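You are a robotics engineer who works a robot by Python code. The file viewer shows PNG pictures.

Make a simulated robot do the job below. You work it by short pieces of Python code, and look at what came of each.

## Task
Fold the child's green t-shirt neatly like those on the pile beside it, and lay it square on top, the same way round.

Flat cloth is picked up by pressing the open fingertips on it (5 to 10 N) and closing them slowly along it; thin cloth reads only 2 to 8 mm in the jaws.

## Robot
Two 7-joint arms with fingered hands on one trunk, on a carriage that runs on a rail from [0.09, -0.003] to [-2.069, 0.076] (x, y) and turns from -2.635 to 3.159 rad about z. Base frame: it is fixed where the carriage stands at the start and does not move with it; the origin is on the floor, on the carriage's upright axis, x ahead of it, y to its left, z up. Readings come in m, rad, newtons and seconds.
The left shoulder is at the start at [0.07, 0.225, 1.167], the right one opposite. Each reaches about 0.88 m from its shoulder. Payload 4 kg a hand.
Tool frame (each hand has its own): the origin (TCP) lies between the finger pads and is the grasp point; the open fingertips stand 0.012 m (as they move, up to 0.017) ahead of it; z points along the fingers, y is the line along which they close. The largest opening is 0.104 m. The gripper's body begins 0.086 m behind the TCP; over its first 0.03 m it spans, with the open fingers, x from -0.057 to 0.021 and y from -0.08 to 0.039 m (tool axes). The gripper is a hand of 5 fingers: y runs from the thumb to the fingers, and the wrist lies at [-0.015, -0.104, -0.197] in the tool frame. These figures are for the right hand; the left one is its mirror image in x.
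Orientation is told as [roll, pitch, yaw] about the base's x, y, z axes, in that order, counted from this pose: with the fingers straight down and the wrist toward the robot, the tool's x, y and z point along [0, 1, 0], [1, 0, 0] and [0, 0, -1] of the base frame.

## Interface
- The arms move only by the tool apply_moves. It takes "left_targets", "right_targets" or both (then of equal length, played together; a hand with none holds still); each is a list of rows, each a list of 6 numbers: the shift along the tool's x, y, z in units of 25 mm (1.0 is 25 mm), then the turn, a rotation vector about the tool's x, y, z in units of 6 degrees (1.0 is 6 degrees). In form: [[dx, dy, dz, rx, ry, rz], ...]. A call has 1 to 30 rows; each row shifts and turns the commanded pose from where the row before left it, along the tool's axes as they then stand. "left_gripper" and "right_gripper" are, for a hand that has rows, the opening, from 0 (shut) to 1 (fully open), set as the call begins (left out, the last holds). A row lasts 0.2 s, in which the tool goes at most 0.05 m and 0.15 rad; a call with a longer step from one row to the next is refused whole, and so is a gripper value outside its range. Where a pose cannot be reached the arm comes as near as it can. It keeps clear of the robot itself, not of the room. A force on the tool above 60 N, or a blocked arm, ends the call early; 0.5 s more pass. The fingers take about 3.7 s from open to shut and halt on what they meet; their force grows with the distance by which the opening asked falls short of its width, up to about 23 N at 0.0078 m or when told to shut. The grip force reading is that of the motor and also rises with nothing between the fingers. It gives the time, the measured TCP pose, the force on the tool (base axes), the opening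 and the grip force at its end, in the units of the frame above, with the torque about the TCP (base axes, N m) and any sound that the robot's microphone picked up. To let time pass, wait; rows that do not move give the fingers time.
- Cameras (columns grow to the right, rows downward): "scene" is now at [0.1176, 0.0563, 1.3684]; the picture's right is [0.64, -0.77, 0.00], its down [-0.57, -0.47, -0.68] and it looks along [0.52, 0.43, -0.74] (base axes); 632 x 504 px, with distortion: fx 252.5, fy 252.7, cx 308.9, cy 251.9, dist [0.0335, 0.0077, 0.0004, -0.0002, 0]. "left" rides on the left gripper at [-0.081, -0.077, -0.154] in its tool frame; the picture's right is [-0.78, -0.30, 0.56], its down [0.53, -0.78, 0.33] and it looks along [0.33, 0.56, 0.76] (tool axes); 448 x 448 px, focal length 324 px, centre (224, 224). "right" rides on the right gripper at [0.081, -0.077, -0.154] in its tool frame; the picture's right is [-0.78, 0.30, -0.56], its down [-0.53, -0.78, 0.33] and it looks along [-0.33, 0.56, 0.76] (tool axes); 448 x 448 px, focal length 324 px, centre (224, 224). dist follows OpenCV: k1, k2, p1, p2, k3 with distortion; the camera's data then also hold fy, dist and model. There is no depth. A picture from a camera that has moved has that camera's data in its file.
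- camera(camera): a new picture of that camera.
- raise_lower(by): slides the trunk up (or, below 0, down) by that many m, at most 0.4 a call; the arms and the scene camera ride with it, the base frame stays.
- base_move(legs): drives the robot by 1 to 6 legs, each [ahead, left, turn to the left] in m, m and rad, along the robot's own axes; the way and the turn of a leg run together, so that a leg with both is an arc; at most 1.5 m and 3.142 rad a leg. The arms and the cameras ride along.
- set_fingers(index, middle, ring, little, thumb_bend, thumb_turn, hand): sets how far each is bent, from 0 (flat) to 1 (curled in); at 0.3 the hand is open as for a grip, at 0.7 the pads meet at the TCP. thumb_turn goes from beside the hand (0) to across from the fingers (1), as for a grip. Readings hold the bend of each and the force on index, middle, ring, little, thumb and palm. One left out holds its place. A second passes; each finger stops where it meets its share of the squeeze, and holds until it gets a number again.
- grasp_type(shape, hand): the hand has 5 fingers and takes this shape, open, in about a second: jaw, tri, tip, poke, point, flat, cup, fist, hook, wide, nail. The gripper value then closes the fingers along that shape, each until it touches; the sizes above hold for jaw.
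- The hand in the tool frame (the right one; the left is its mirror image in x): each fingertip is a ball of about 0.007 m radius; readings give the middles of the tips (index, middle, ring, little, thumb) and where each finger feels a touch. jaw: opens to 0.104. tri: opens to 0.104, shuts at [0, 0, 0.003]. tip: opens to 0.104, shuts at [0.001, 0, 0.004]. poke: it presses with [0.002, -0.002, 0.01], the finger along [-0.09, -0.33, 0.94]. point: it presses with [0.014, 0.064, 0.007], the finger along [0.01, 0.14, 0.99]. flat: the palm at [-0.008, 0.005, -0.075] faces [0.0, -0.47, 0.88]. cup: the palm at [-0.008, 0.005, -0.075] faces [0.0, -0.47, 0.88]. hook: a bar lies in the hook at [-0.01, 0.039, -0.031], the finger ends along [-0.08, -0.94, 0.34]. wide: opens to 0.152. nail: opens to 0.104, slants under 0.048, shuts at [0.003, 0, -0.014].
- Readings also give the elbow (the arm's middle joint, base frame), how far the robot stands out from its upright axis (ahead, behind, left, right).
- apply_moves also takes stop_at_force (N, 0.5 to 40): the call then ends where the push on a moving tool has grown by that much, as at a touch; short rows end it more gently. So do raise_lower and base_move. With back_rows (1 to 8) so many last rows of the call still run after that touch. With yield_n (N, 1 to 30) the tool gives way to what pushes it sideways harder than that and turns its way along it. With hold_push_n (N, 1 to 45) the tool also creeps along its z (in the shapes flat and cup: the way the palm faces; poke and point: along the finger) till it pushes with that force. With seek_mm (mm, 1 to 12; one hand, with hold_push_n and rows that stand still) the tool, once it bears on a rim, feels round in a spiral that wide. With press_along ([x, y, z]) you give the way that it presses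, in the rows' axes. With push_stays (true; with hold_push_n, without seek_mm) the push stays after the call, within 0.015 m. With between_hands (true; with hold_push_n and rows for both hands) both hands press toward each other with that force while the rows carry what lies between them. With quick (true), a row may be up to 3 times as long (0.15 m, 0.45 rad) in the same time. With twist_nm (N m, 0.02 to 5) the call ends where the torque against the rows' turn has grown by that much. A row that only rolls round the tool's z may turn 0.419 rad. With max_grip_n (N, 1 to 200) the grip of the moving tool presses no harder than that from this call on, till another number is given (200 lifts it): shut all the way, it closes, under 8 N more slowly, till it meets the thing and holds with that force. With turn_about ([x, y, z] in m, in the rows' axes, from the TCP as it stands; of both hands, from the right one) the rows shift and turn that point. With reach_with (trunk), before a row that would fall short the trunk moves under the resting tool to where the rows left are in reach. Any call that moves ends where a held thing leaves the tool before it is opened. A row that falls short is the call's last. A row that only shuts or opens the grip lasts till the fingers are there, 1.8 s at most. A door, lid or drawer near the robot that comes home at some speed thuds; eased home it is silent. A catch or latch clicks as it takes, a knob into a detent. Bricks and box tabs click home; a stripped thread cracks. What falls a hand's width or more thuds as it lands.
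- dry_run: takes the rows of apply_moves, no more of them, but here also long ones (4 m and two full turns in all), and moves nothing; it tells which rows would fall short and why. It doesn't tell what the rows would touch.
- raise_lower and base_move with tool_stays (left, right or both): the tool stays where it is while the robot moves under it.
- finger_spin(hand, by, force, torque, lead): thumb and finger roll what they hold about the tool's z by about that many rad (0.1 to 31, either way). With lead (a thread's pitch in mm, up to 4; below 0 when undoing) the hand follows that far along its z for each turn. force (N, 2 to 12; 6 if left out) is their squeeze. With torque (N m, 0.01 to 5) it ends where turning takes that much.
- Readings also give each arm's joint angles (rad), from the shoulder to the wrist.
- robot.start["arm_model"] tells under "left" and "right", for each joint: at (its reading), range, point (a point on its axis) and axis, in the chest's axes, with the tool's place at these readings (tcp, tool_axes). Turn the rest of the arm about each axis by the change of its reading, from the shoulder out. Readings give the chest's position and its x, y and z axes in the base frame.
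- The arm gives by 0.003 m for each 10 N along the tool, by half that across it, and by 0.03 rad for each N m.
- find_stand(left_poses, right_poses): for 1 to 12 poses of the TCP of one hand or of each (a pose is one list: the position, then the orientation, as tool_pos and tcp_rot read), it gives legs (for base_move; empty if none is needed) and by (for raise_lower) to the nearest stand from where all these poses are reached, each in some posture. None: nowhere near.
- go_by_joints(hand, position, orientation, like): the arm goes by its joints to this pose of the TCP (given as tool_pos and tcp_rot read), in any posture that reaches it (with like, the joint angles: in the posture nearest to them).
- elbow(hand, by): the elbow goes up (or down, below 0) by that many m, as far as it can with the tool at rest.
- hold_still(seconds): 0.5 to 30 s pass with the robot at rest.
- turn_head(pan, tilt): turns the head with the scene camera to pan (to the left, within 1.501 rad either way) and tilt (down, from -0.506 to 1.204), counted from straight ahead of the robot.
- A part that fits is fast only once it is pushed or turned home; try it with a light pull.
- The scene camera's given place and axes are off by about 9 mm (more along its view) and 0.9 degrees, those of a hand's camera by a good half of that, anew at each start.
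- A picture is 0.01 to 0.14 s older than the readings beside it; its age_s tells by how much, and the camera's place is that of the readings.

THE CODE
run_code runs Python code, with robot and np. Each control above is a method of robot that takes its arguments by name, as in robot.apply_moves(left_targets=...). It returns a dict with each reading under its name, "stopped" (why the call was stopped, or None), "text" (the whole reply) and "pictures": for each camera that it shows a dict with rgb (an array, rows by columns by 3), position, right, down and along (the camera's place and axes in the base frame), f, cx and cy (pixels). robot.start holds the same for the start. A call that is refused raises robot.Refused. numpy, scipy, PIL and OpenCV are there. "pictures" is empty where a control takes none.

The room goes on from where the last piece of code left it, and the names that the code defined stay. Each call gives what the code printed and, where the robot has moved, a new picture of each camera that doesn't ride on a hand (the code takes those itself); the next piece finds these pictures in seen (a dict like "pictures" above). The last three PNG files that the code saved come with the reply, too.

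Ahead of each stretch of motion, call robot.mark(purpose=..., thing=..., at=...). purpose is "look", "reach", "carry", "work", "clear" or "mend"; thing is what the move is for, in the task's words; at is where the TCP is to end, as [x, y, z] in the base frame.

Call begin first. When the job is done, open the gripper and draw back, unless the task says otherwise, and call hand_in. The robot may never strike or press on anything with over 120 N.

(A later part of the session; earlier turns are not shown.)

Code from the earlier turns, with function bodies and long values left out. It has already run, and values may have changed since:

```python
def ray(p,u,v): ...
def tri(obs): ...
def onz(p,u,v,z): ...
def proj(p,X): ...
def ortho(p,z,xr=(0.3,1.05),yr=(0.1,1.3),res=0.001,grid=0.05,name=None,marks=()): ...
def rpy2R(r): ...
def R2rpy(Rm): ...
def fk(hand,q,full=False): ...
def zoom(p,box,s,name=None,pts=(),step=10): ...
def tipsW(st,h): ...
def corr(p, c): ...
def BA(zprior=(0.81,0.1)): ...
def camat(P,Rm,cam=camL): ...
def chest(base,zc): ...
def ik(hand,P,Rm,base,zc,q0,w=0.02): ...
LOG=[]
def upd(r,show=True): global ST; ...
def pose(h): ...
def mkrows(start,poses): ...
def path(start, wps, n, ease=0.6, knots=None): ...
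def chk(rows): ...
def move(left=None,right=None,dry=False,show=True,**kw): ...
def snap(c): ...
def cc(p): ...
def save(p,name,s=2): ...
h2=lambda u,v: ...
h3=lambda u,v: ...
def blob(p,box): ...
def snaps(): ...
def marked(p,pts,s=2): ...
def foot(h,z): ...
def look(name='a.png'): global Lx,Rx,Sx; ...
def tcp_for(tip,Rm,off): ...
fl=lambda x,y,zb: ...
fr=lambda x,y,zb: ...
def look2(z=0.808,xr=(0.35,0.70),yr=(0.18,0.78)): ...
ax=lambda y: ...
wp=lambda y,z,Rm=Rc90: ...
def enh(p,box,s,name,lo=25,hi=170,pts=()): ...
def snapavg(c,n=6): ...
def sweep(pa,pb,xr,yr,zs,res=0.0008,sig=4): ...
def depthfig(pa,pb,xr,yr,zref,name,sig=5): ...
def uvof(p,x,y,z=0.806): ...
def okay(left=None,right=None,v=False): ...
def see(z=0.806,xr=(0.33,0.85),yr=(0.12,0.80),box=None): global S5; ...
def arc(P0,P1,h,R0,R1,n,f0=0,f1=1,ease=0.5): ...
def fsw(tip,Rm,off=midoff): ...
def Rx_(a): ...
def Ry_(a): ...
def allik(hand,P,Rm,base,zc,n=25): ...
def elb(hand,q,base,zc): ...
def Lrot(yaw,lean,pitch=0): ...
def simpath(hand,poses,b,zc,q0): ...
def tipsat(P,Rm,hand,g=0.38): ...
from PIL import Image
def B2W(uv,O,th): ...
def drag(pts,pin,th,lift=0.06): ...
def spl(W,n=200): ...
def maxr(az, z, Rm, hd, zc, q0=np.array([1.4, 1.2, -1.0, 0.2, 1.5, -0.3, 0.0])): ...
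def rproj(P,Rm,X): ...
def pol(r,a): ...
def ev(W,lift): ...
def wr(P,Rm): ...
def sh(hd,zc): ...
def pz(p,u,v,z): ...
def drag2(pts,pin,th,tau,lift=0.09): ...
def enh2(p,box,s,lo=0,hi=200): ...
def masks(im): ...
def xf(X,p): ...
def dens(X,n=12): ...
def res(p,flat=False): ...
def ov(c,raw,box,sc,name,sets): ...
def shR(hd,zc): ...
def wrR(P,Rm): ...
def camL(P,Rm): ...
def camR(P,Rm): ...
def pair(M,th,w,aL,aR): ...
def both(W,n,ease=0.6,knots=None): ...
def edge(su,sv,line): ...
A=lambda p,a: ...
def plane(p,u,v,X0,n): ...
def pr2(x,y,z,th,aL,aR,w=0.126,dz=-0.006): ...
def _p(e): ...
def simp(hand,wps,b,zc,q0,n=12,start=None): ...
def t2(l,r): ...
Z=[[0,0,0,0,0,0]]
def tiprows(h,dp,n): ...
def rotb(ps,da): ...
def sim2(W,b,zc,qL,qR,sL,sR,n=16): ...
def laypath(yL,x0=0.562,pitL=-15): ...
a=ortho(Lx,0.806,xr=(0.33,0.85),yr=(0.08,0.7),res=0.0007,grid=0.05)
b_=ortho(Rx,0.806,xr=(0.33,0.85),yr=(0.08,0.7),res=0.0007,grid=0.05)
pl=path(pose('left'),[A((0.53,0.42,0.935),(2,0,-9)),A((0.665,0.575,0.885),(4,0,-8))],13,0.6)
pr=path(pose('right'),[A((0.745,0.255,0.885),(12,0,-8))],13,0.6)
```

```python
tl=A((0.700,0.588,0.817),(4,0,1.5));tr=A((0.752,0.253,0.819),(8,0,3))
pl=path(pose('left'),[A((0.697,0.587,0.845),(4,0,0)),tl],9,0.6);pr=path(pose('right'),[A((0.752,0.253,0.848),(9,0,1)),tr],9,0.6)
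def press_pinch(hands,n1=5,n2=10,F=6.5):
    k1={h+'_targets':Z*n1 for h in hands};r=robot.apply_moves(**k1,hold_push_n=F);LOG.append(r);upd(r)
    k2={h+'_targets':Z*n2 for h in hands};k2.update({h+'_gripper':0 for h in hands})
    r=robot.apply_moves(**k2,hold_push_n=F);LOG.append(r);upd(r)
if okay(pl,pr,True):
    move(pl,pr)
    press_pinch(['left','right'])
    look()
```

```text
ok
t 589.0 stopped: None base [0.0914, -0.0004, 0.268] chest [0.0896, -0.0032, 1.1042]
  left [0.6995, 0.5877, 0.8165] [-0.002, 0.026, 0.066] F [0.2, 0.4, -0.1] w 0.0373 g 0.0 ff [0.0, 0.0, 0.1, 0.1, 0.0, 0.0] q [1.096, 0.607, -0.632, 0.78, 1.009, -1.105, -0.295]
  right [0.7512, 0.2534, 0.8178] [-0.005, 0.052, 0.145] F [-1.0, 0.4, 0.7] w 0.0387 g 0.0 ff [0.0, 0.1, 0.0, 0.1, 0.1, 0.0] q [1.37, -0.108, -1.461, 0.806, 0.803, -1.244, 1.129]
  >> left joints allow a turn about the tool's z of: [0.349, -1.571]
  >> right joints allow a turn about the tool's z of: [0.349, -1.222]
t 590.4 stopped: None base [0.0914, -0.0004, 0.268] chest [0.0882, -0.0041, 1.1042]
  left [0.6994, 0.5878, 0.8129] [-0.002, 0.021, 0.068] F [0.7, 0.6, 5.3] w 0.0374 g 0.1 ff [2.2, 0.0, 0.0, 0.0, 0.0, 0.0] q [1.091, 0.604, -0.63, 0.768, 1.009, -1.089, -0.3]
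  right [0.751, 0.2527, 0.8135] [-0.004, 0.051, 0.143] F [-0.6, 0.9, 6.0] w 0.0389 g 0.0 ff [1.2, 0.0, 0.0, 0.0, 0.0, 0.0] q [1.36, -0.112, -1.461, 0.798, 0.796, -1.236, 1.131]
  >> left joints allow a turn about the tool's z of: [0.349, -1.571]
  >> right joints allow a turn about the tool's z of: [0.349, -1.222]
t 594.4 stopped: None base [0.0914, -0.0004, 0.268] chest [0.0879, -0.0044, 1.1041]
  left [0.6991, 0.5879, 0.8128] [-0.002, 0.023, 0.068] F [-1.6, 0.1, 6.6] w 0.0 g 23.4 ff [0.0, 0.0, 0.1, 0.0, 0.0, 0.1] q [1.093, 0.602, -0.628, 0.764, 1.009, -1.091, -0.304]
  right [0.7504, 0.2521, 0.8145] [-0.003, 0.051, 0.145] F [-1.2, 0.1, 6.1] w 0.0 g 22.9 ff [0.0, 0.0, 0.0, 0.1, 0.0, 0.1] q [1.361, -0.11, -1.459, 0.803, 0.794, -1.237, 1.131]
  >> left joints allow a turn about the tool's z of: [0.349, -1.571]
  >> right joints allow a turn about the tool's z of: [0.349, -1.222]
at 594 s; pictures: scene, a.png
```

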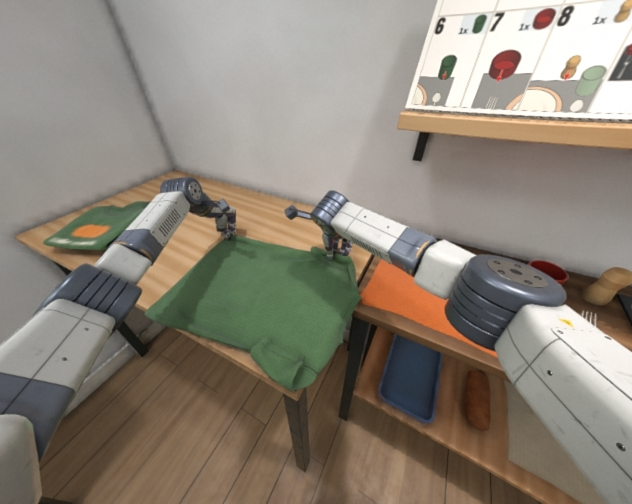

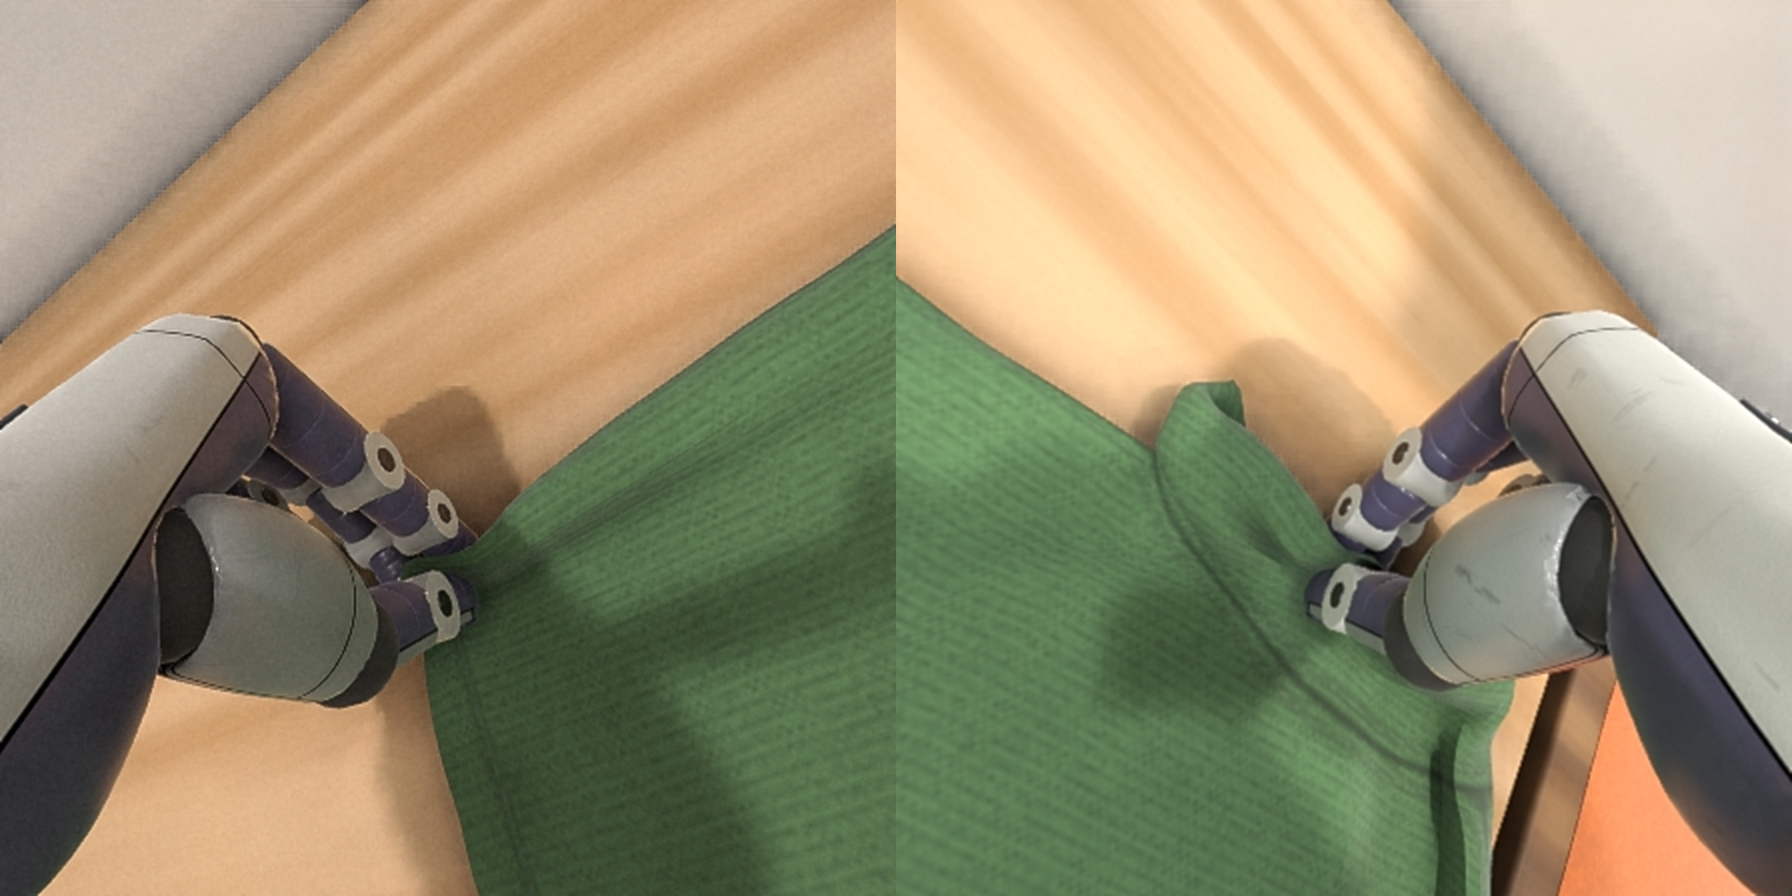

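```python
tl=A((0.738,0.592,0.826),(4,0,-10));tr=A((0.764,0.258,0.828),(8,0,-6))
pl=path(pose('left'),[A((0.705,0.588,0.822),(4,0,-2)),tl],7,0.6);pr=path(pose('right'),[A((0.752,0.253,0.824),(8,0,0)),tr],7,0.6)
if okay(pl,pr,True):
    robot.mark(purpose='work',thing="green t-shirt, far side fold",at=[0.738,0.592,0.826])
    move(pl,pr)
    look();ortho(Sx,0.806,xr=(0.28,0.92),yr=(0.05,0.85),res=0.001,name='c.png');
```

```text
ok
t 596.3 stopped: None base [0.0914, -0.0004, 0.268] chest [0.0894, -0.0032, 1.1042]
  left [0.7382, 0.5922, 0.8204] [0.002, -0.175, 0.075] F [-0.3, -0.2, -0.2] w 0.0 g 22.8 ff [0.0, 0.0, 0.0, 0.0, 0.0, 0.0] q [1.066, 0.572, -0.567, 0.74, 1.035, -0.892, -0.37]
  right [0.7644, 0.2588, 0.8236] [0.002, -0.101, 0.138] F [-1.0, 0.4, 0.6] w 0.0 g 22.7 ff [0.0, 0.1, 0.1, 0.0, 0.1, 0.1] q [1.361, -0.086, -1.506, 0.888, 0.653, -1.204, 1.262]
  >> left joints allow a turn about the tool's z of: [0.349, -1.571]
  >> right joints allow a turn about the tool's z of: [0.524, -1.396]
at 596 s; pictures: scene, a.png, c.png
```

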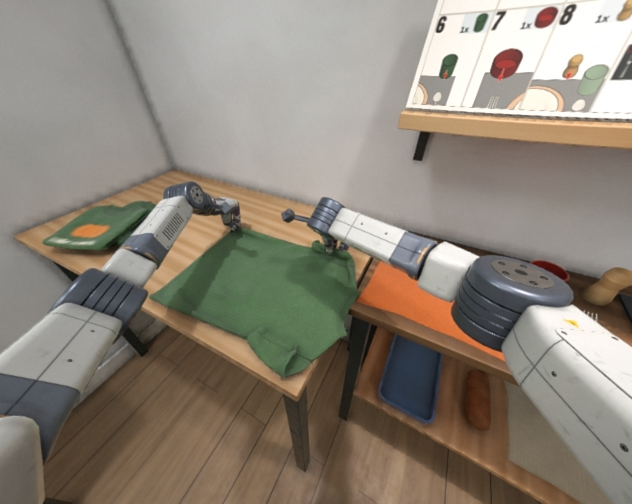

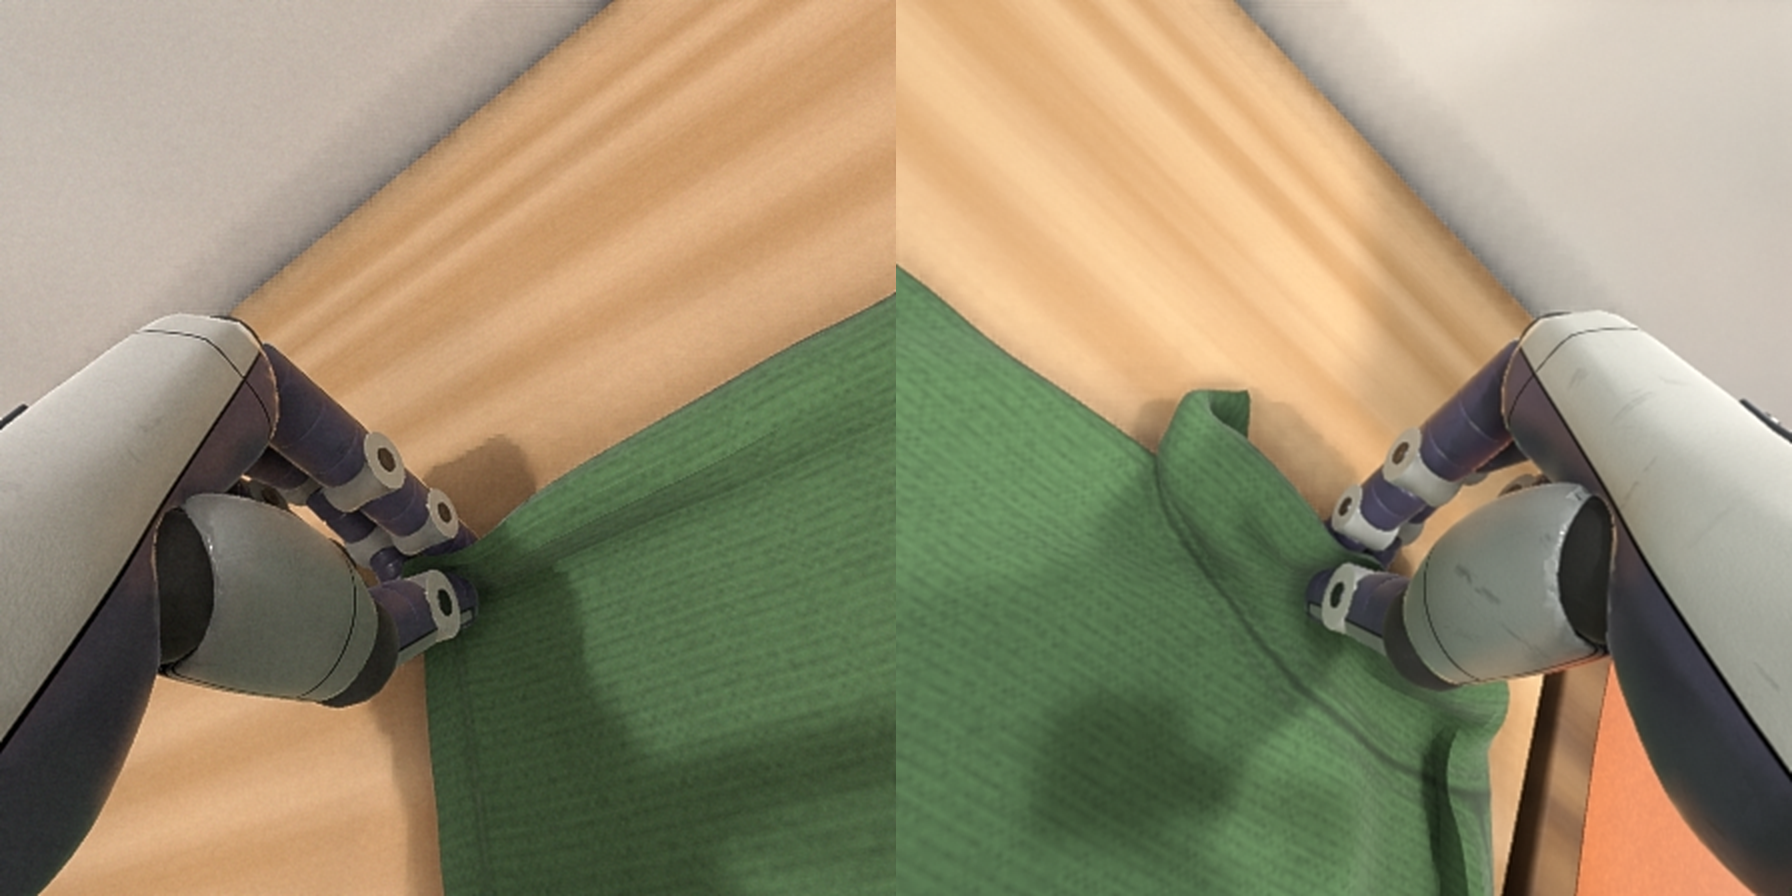

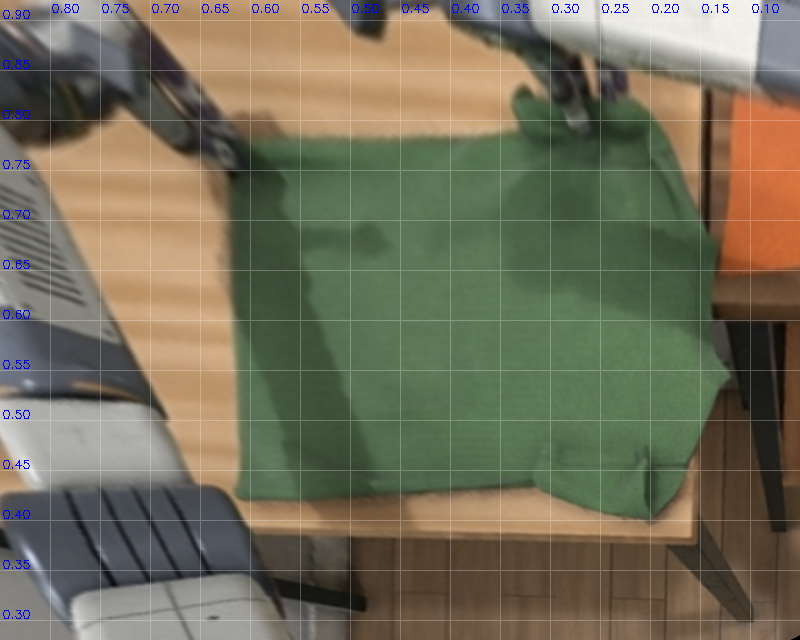

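```python
WL=[A((0.722,0.592,0.852),(4,0,-12)),A((0.682,0.592,0.868),(4,0,-16)),A((0.646,0.592,0.853),(4,0,-20)),A((0.633,0.592,0.834),(4,0,-22))]
WR=[A((0.738,0.257,0.866),(8,0,-10)),A((0.686,0.256,0.884),(8,0,-15)),A((0.640,0.256,0.862),(8,0,-20)),A((0.622,0.256,0.840),(8,0,-22))]
k=[0,0.27,0.55,0.82,1]
pl=path(pose('left'),WL,15,0.5,k);pr=path(pose('right'),WR,15,0.5,k)
if okay(pl,pr,True):
    robot.mark(purpose='work',thing="green t-shirt, far side fold",at=[0.633,0.592,0.834])
    move(pl,pr)
    look();ortho(Sx,0.808,xr=(0.28,0.92),yr=(0.05,0.85),res=0.001,name='c.png');
```

```text
ok
t 600.0 stopped: None base [0.0914, -0.0004, 0.268] chest [0.0897, -0.0033, 1.1033]
  left [0.6334, 0.5918, 0.8348] [-0.002, -0.375, 0.072] F [0.0, 0.0, -0.2] w 0.0 g 22.9 ff [0.0, 0.0, 0.1, 0.1, 0.0, 0.0] q [0.571, 0.922, -0.374, 1.407, 1.121, -0.731, -0.155]
  right [0.6221, 0.2562, 0.8391] [0.002, -0.387, 0.136] F [-1.0, 0.4, 0.4] w 0.0 g 22.8 ff [0.0, 0.0, 0.0, 0.0, 0.0, 0.0] q [1.335, -0.014, -1.684, 1.559, 0.318, -1.648, 1.747]
  >> left joints allow a turn about the tool's z of: [1.571, -3.142]
  >> right joints allow a turn about the tool's z of: [1.047, -1.571]
at 600 s; pictures: scene, a.png, c.png
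```

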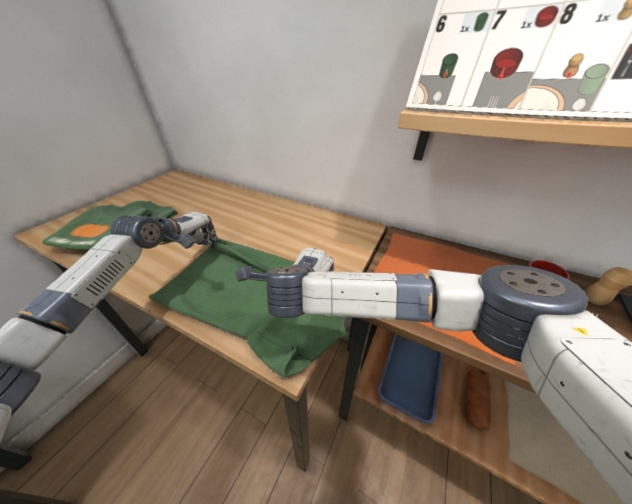

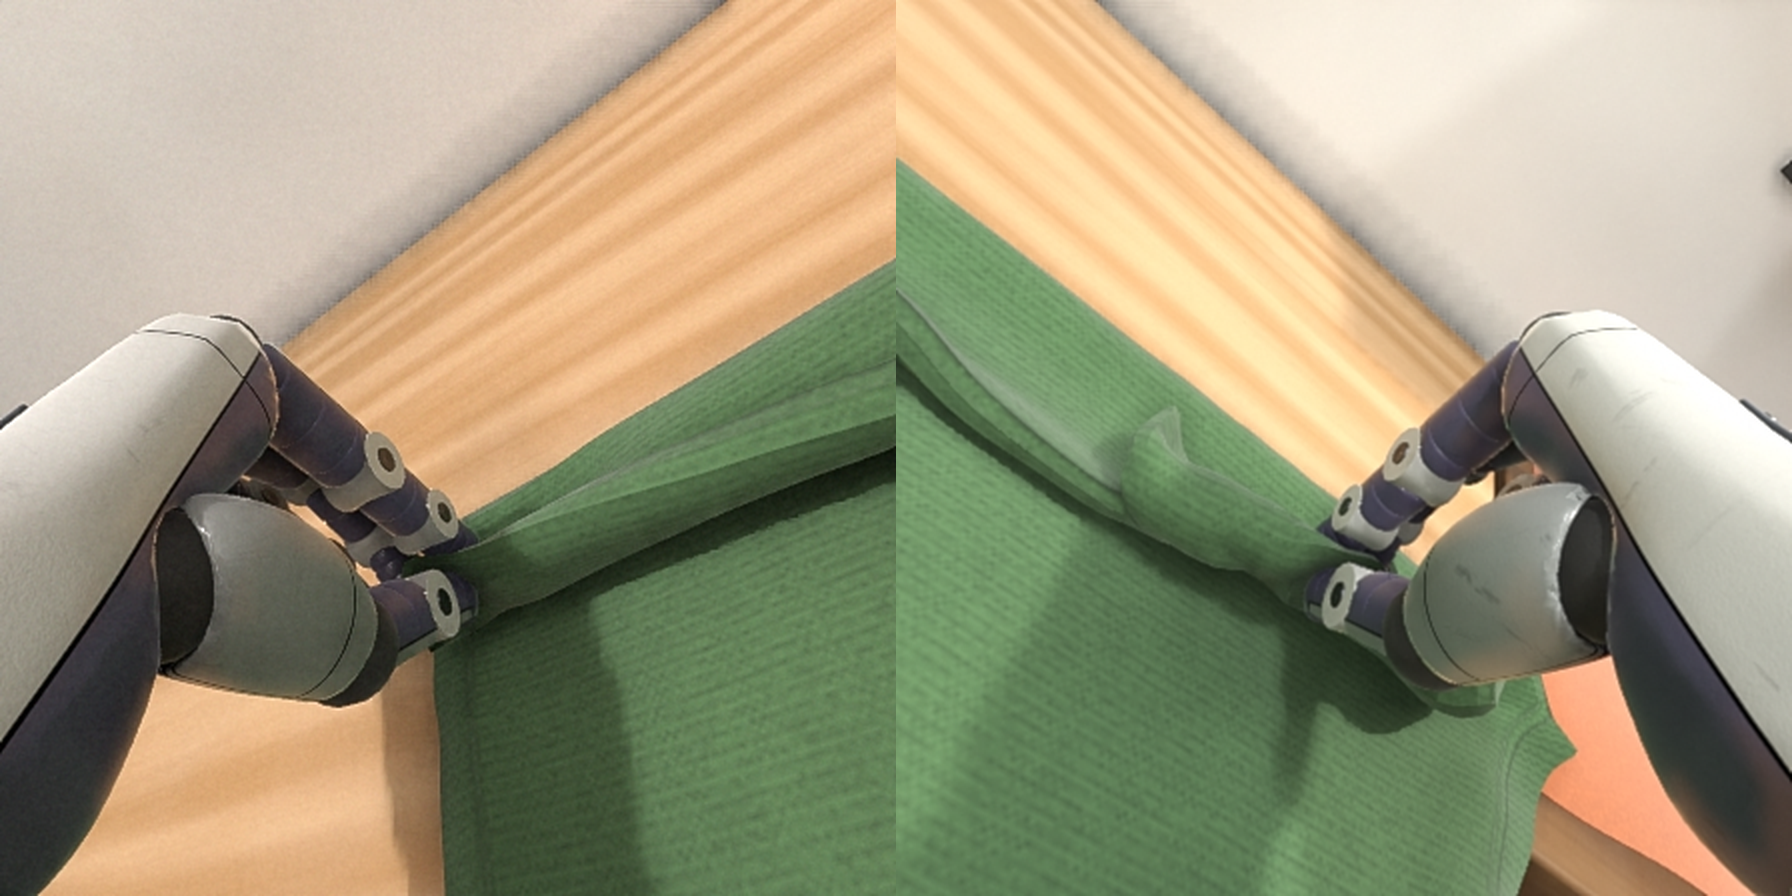

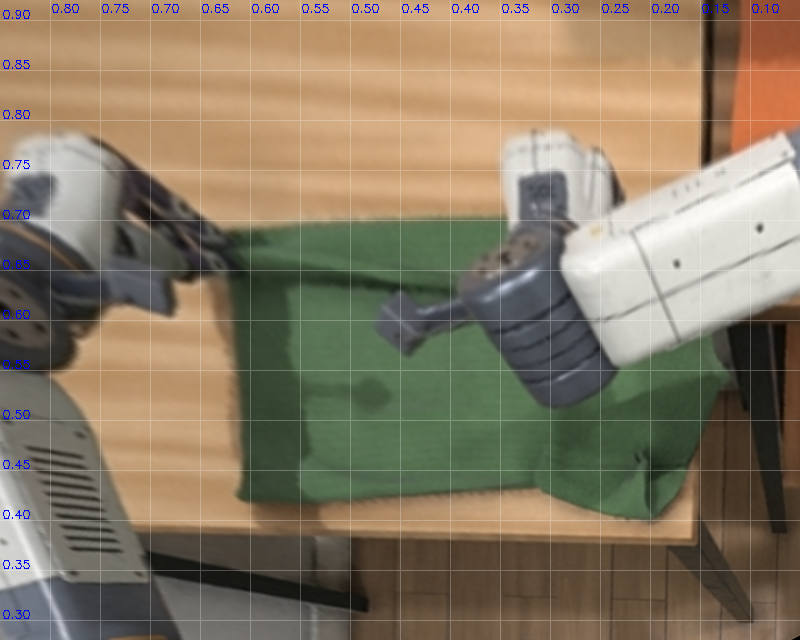

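```python
for u,v in [(480,510),(600,437),(750,350),(893,263)]:
    print('L',(u,v),[np.round(pz(Lx,u/2,v/2,z),3)[:2] for z in (0.807,0.812,0.817)])
for u,v in [(900,160),(1050,275),(1200,390),(1330,497),(1410,560),(1575,750)]:
    print('R',(u,v),[np.round(pz(Rx,(u-896)/2,v/2,z),3)[:2] for z in (0.807,0.812,0.817)])
print(Lx['position'],Rx['position'],Sx['position'])
enh(Sx,(140,220,370,390),5,'b.png',lo=25,hi=190)
```

```text
L (480, 510) [array([0.682, 0.598]), array([0.676, 0.595]), array([0.671, 0.591])]
L (600, 437) [array([0.685, 0.546]), array([0.679, 0.545]), array([0.673, 0.543])]
L (750, 350) [array([0.686, 0.492]), array([0.68 , 0.492]), array([0.673, 0.493])]
L (893, 263) [array([0.688, 0.448]), array([0.682, 0.45 ]), array([0.675, 0.452])]
R (900, 160) [array([0.695, 0.446]), array([0.688, 0.442]), array([0.681, 0.438])]
R (1050, 275) [array([0.696, 0.387]), array([0.689, 0.384]), array([0.682, 0.382])]
R (1200, 390) [array([0.697, 0.32 ]), array([0.69 , 0.319]), array([0.682, 0.319])]
R (1330, 497) [array([0.694, 0.253]), array([0.687, 0.255]), array([0.679, 0.257])]
R (1410, 560) [array([0.693, 0.208]), array([0.686, 0.212]), array([0.679, 0.216])]
R (1575, 750) [array([0.658, 0.113]), array([0.652, 0.12 ]), array([0.646, 0.127])]
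[0.511  0.5018 0.9505] [0.4826 0.3183 0.9531] [0.2225 0.0523 1.3163]
at 600 s; pictures: b.png
```

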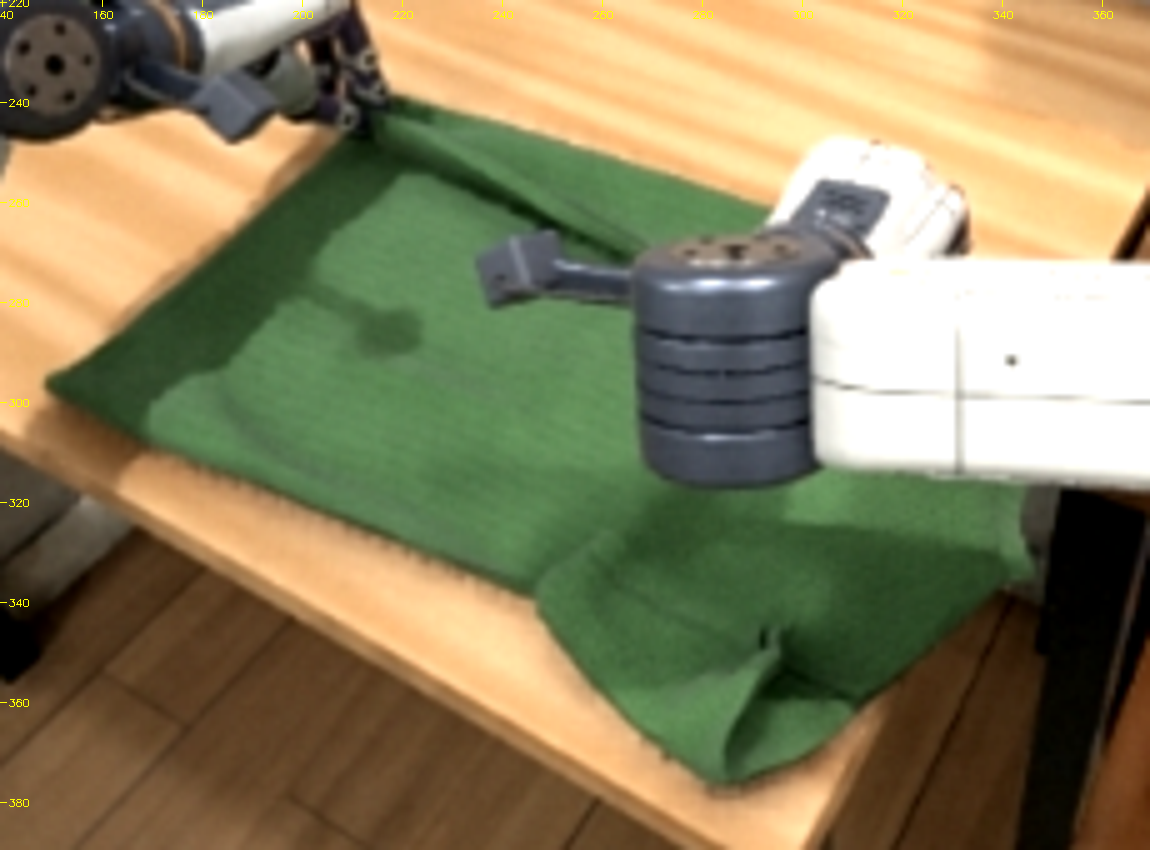

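```python
PL,RL=pose('left');PR,RR=pose('right')
l0=(PL+[-0.002,0,-0.003],RL);r0=(PR+[0,0,-0.003],RR)
pl=path((PL,RL),[l0],2,0)+[l0]*3+path(l0,[A((0.612,0.592,0.868),(4,0,-20)),A((0.52,0.59,0.89),(3,0,-12)),A((0.435,0.588,0.875),(2,0,-5))],15,0.6)
pr=path((PR,RR),[r0],2,0)+[r0]*3+path(r0,[A((0.602,0.256,0.876),(8,0,-20)),A((0.51,0.255,0.895),(12,0,-12)),A((0.43,0.255,0.88),(14,0,-5))],15,0.6)
okay(pl+[A((0.424,0.588,0.812),(2,0,-5))],pr+[A((0.415,0.25,0.812),(14,0,-5))],True)
```

```text
ok
at 600 s; pictures: scene
```

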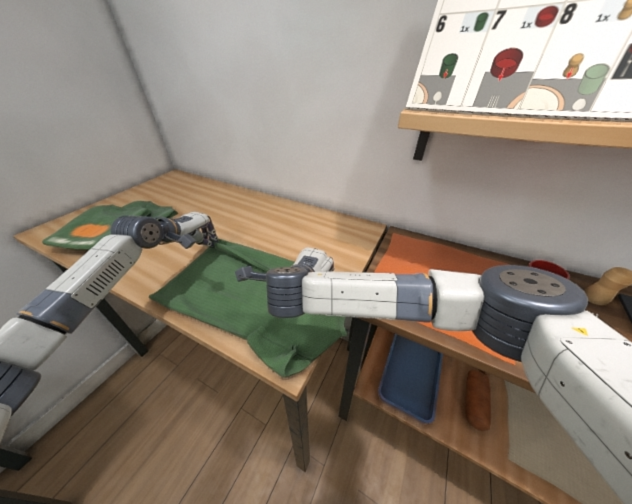

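```python
robot.mark(purpose='reach',thing="green t-shirt, near sleeve and near hem corner",at=[0.425,0.588,0.82])
move(pl,pr,left_gripper=0.35,right_gripper=0.38)
look();ortho(Sx,0.808,xr=(0.28,0.92),yr=(0.05,0.85),res=0.001,name='c.png');
```

```text
t 604.6 stopped: None base [0.0914, -0.0004, 0.268] chest [0.0895, -0.0035, 1.1034]
  left [0.4342, 0.5893, 0.8739] [0.007, -0.096, 0.035] F [0.0, 0.2, -0.1] w 0.0357 g 0.0 ff [0.0, 0.1, 0.0, 0.1, 0.0, 0.0] q [0.148, 1.824, -0.499, 1.864, 1.792, -0.435, -0.103]
  right [0.4303, 0.2551, 0.8804] [0.0, -0.085, 0.239] F [-0.7, 0.4, 0.6] w 0.04 g 0.0 ff [0.1, 0.0, 0.0, 0.0, 0.1, 0.1] q [1.475, -0.173, -1.616, 1.857, 0.801, -1.887, 1.948]
  >> left joints allow a turn about the tool's z of: [2.967, 0.0]
  >> right joints allow a turn about the tool's z of: [0.698, -3.665]
at 605 s; pictures: scene, a.png, c.png
```

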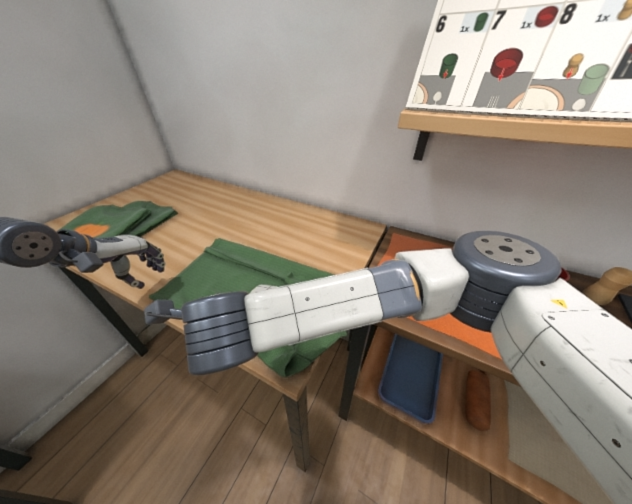

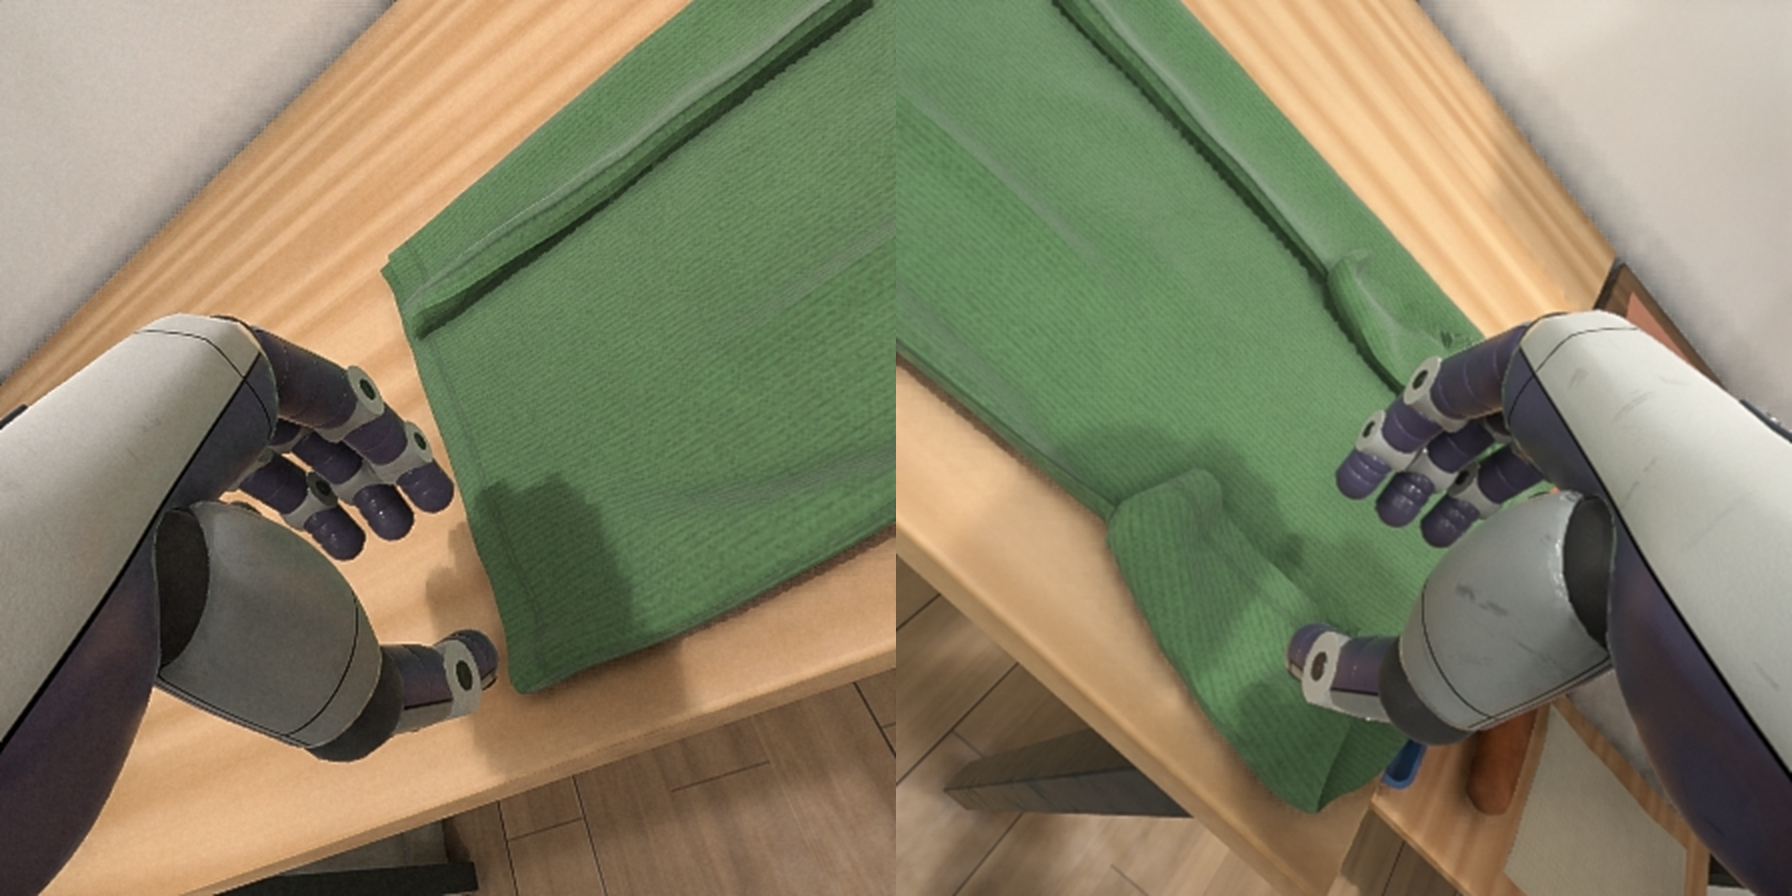

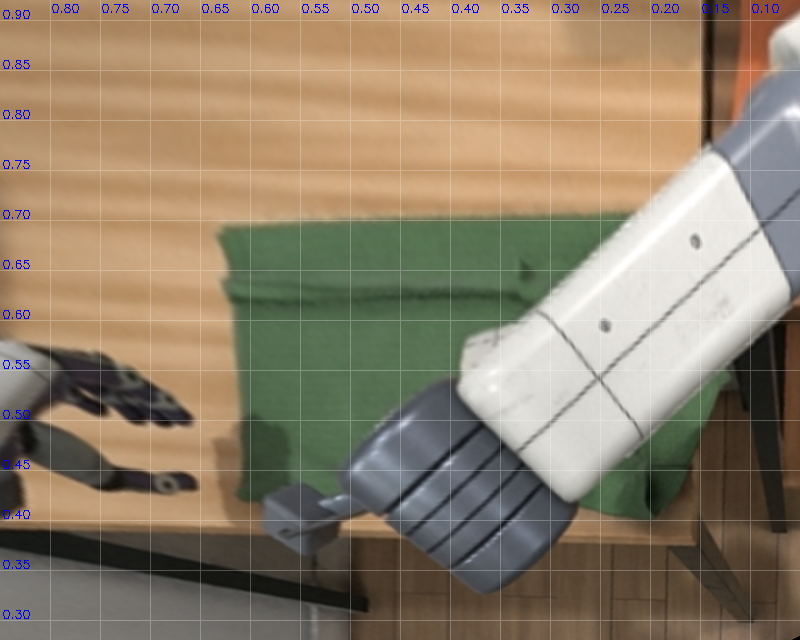

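```python
for n,u,v,z in [('nearhem',517,692,0.803),('edge',680,635,0.803),('edge2',893,530,0.803),('farfold',388,257,0.812),('farfold2',680,2,0.812),('flap',420,338,0.806),('flap2',870,8,0.806),('hem',470,515,0.805)]:
    print(n,np.round(pz(Lx,u/2,v/2,z),3))
for n,u,v,z in [('edge',900,352,0.803),('armpit',1110,520,0.805),('s1',1140,615,0.805),('s2',1215,720,0.805),('s3',1310,808,0.805),('cuff',1200,470,0.812),('cuff2',1315,610,0.812),('fold',1190,2,0.812),('fold2',1475,333,0.814),('flap',1330,290,0.808),('flap3',1400,395,0.808)]:
    print(n,np.round(pz(Rx,(u-896)/2,v/2,z),3))
a=ortho(Lx,0.806,xr=(0.35,0.75),yr=(0.12,0.66),res=0.0006,grid=0.05);b_=ortho(Rx,0.806,xr=(0.35,0.75),yr=(0.12,0.66),res=0.0006,grid=0.05)
Image.fromarray(np.hstack([a,b_])).save('a.png')
```

```text
nearhem [0.417 0.615 0.803]
edge [0.412 0.552 0.803]
edge2 [0.415 0.483 0.803]
farfold [0.682 0.615 0.812]
farfold2 [0.692 0.416 0.812]
flap [0.609 0.612 0.806]
flap2 [0.607 0.374 0.806]
hem [0.494 0.613 0.805]
edge [0.426 0.398 0.803]
armpit [0.431 0.311 0.805]
s1 [0.412 0.281 0.805]
s2 [0.402 0.238 0.805]
s3 [0.4   0.19  0.805]
cuff [0.467 0.3   0.812]
cuff2 [0.456 0.23  0.812]
fold [0.696 0.487 0.812]
fold2 [0.681 0.233 0.814]
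flap [0.611 0.315 0.808]
flap3 [0.592 0.249 0.808]
at 605 s; pictures: a.png
```

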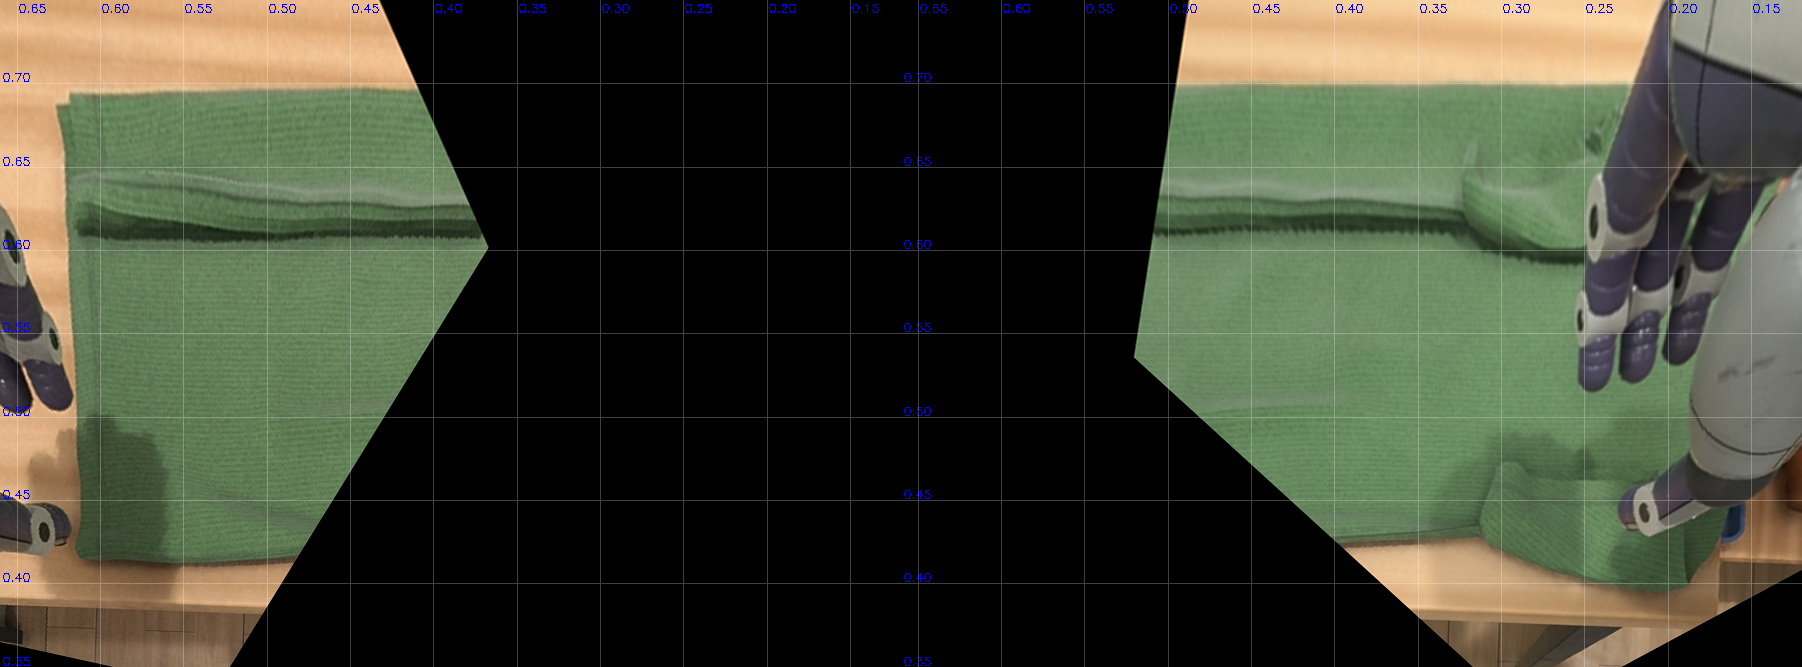

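```python
tl=A((0.427,0.589,0.817),(2,0,-4));tr=A((0.418,0.247,0.819),(8,0,-6))
pl=path(pose('left'),[tl],8,0.6);pr=path(pose('right'),[A((0.420,0.249,0.85),(10,0,-6)),tr],8,0.6)
if okay(pl,pr,True):
    move(pl,pr)
    press_pinch(['left','right'])
    look()
```

```text
ok
t 606.6 stopped: None base [0.0914, -0.0004, 0.268] chest [0.0897, -0.0032, 1.1037]
  left [0.4277, 0.5883, 0.8158] [-0.007, -0.072, 0.026] F [0.0, 0.3, 0.0] w 0.0357 g 0.0 ff [0.0, 0.0, 0.0, 0.0, 0.0, 0.0] q [0.086, 1.717, -0.52, 1.822, 1.696, -0.4, -0.105]
  right [0.4183, 0.2475, 0.8188] [-0.002, -0.108, 0.143] F [-0.8, 0.5, 0.8] w 0.04 g 0.0 ff [0.1, 0.0, 0.1, 0.1, 0.1, 0.0] q [1.29, -0.204, -1.703, 1.822, 0.625, -1.965, 2.03]
  >> left joints allow a turn about the tool's z of: [0.0, 0.0]
  >> right joints allow a turn about the tool's z of: [0.524, -3.665]
t 607.7 stopped: None base [0.0914, -0.0004, 0.268] chest [0.0887, -0.0042, 1.1039]
  left [0.4276, 0.5879, 0.8142] [-0.005, -0.07, 0.026] F [-0.7, 0.5, 5.5] w 0.0361 g 0.1 ff [0.0, 0.1, 0.0, 0.0, 5.6, 0.1] q [0.08, 1.707, -0.513, 1.819, 1.681, -0.407, -0.098]
  right [0.4175, 0.247, 0.8151] [0.0, -0.106, 0.143] F [-1.7, 0.0, 7.1] w 0.0404 g 0.0 ff [0.0, 0.0, 0.0, 0.0, 6.3, 0.0] q [1.283, -0.202, -1.71, 1.817, 0.62, -1.957, 2.032]
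  >> left joints allow a turn about the tool's z of: [0.0, 0.0]
  >> right joints allow a turn about the tool's z of: [0.524, -1.745]
t 612.2 stopped: None base [0.0914, -0.0004, 0.268] chest [0.0888, -0.0041, 1.1037]
  left [0.4282, 0.588, 0.814] [-0.003, -0.073, 0.028] F [0.2, 1.4, 5.7] w 0.0 g 22.7 ff [0.0, 0.1, 0.1, 0.1, 0.0, 0.1] q [0.08, 1.707, -0.513, 1.817, 1.677, -0.403, -0.094]
  right [0.418, 0.2469, 0.8148] [-0.002, -0.112, 0.143] F [-1.8, 0.2, 5.8] w 0.0 g 22.8 ff [0.0, 0.1, 0.0, 0.0, 0.1, 0.1] q [1.281, -0.202, -1.712, 1.817, 0.614, -1.96, 2.03]
  >> left joints allow a turn about the tool's z of: [0.0, 0.0]
  >> right joints allow a turn about the tool's z of: [0.524, -1.745]
at 612 s; pictures: scene, a.png
```

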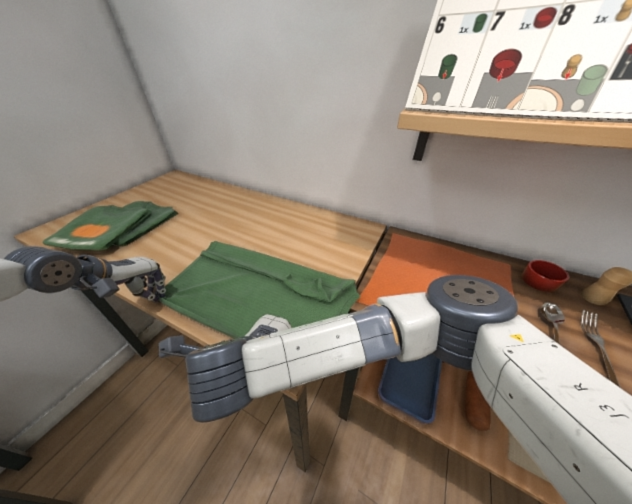

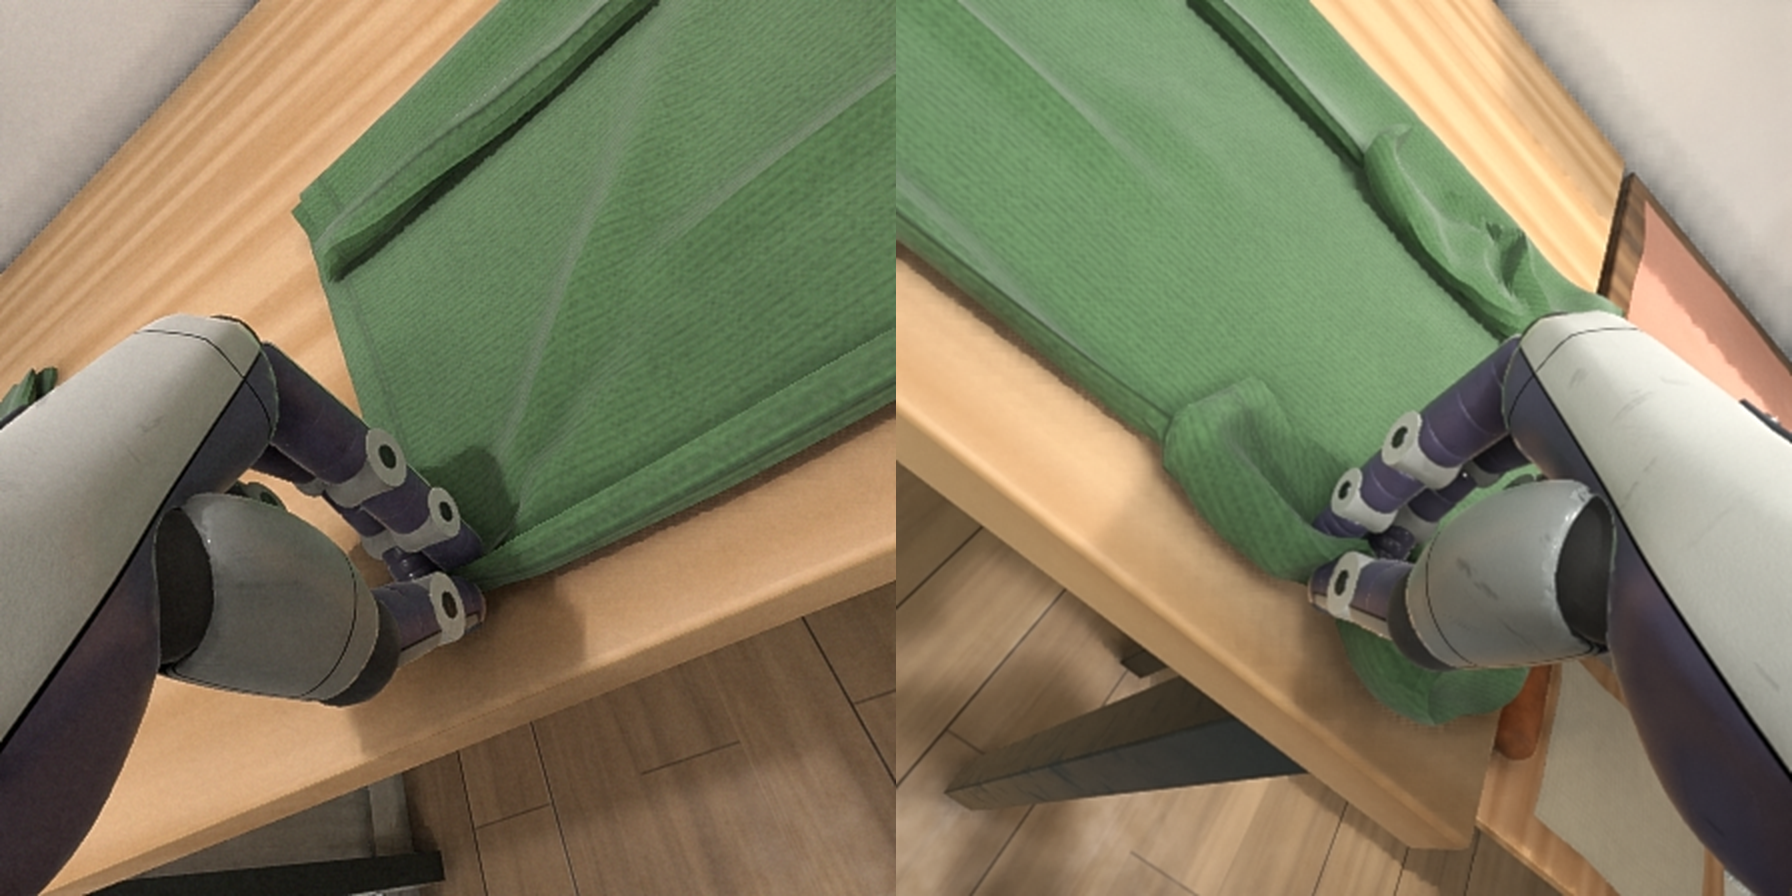

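```python
for n,u,v,z in [('farfold',300,195,0.812),('farfold2',497,2,0.812),('flap',335,280,0.806),('edge',893,405,0.803),('edge',600,555,0.803)]:
    print(n,np.round(pz(Lx,u/2,v/2,z),3))
for n,u,v,z in [('edge',900,240,0.803),('armpit',1165,440,0.805),('fold',1312,2,0.812),('fold2',1450,150,0.812),('fold3',1600,295,0.812),('flap',1360,170,0.808),('flap3',1500,325,0.808)]:
    print(n,np.round(pz(Rx,(u-896)/2,v/2,z),3))
enh(Rx,(200,20,400,190),6,'b.png',lo=25,hi=200)
```

```text
farfold [0.671 0.618 0.812]
farfold2 [0.681 0.486 0.812]
flap [0.596 0.612 0.806]
edge [0.414 0.472 0.803]
edge [0.415 0.548 0.803]
edge [0.42  0.39  0.803]
armpit [0.422 0.308 0.805]
fold [0.689 0.392 0.812]
fold2 [0.69  0.289 0.812]
fold3 [0.708 0.159 0.812]
flap [0.607 0.318 0.808]
flap3 [0.598 0.219 0.808]
at 612 s; pictures: b.png
```

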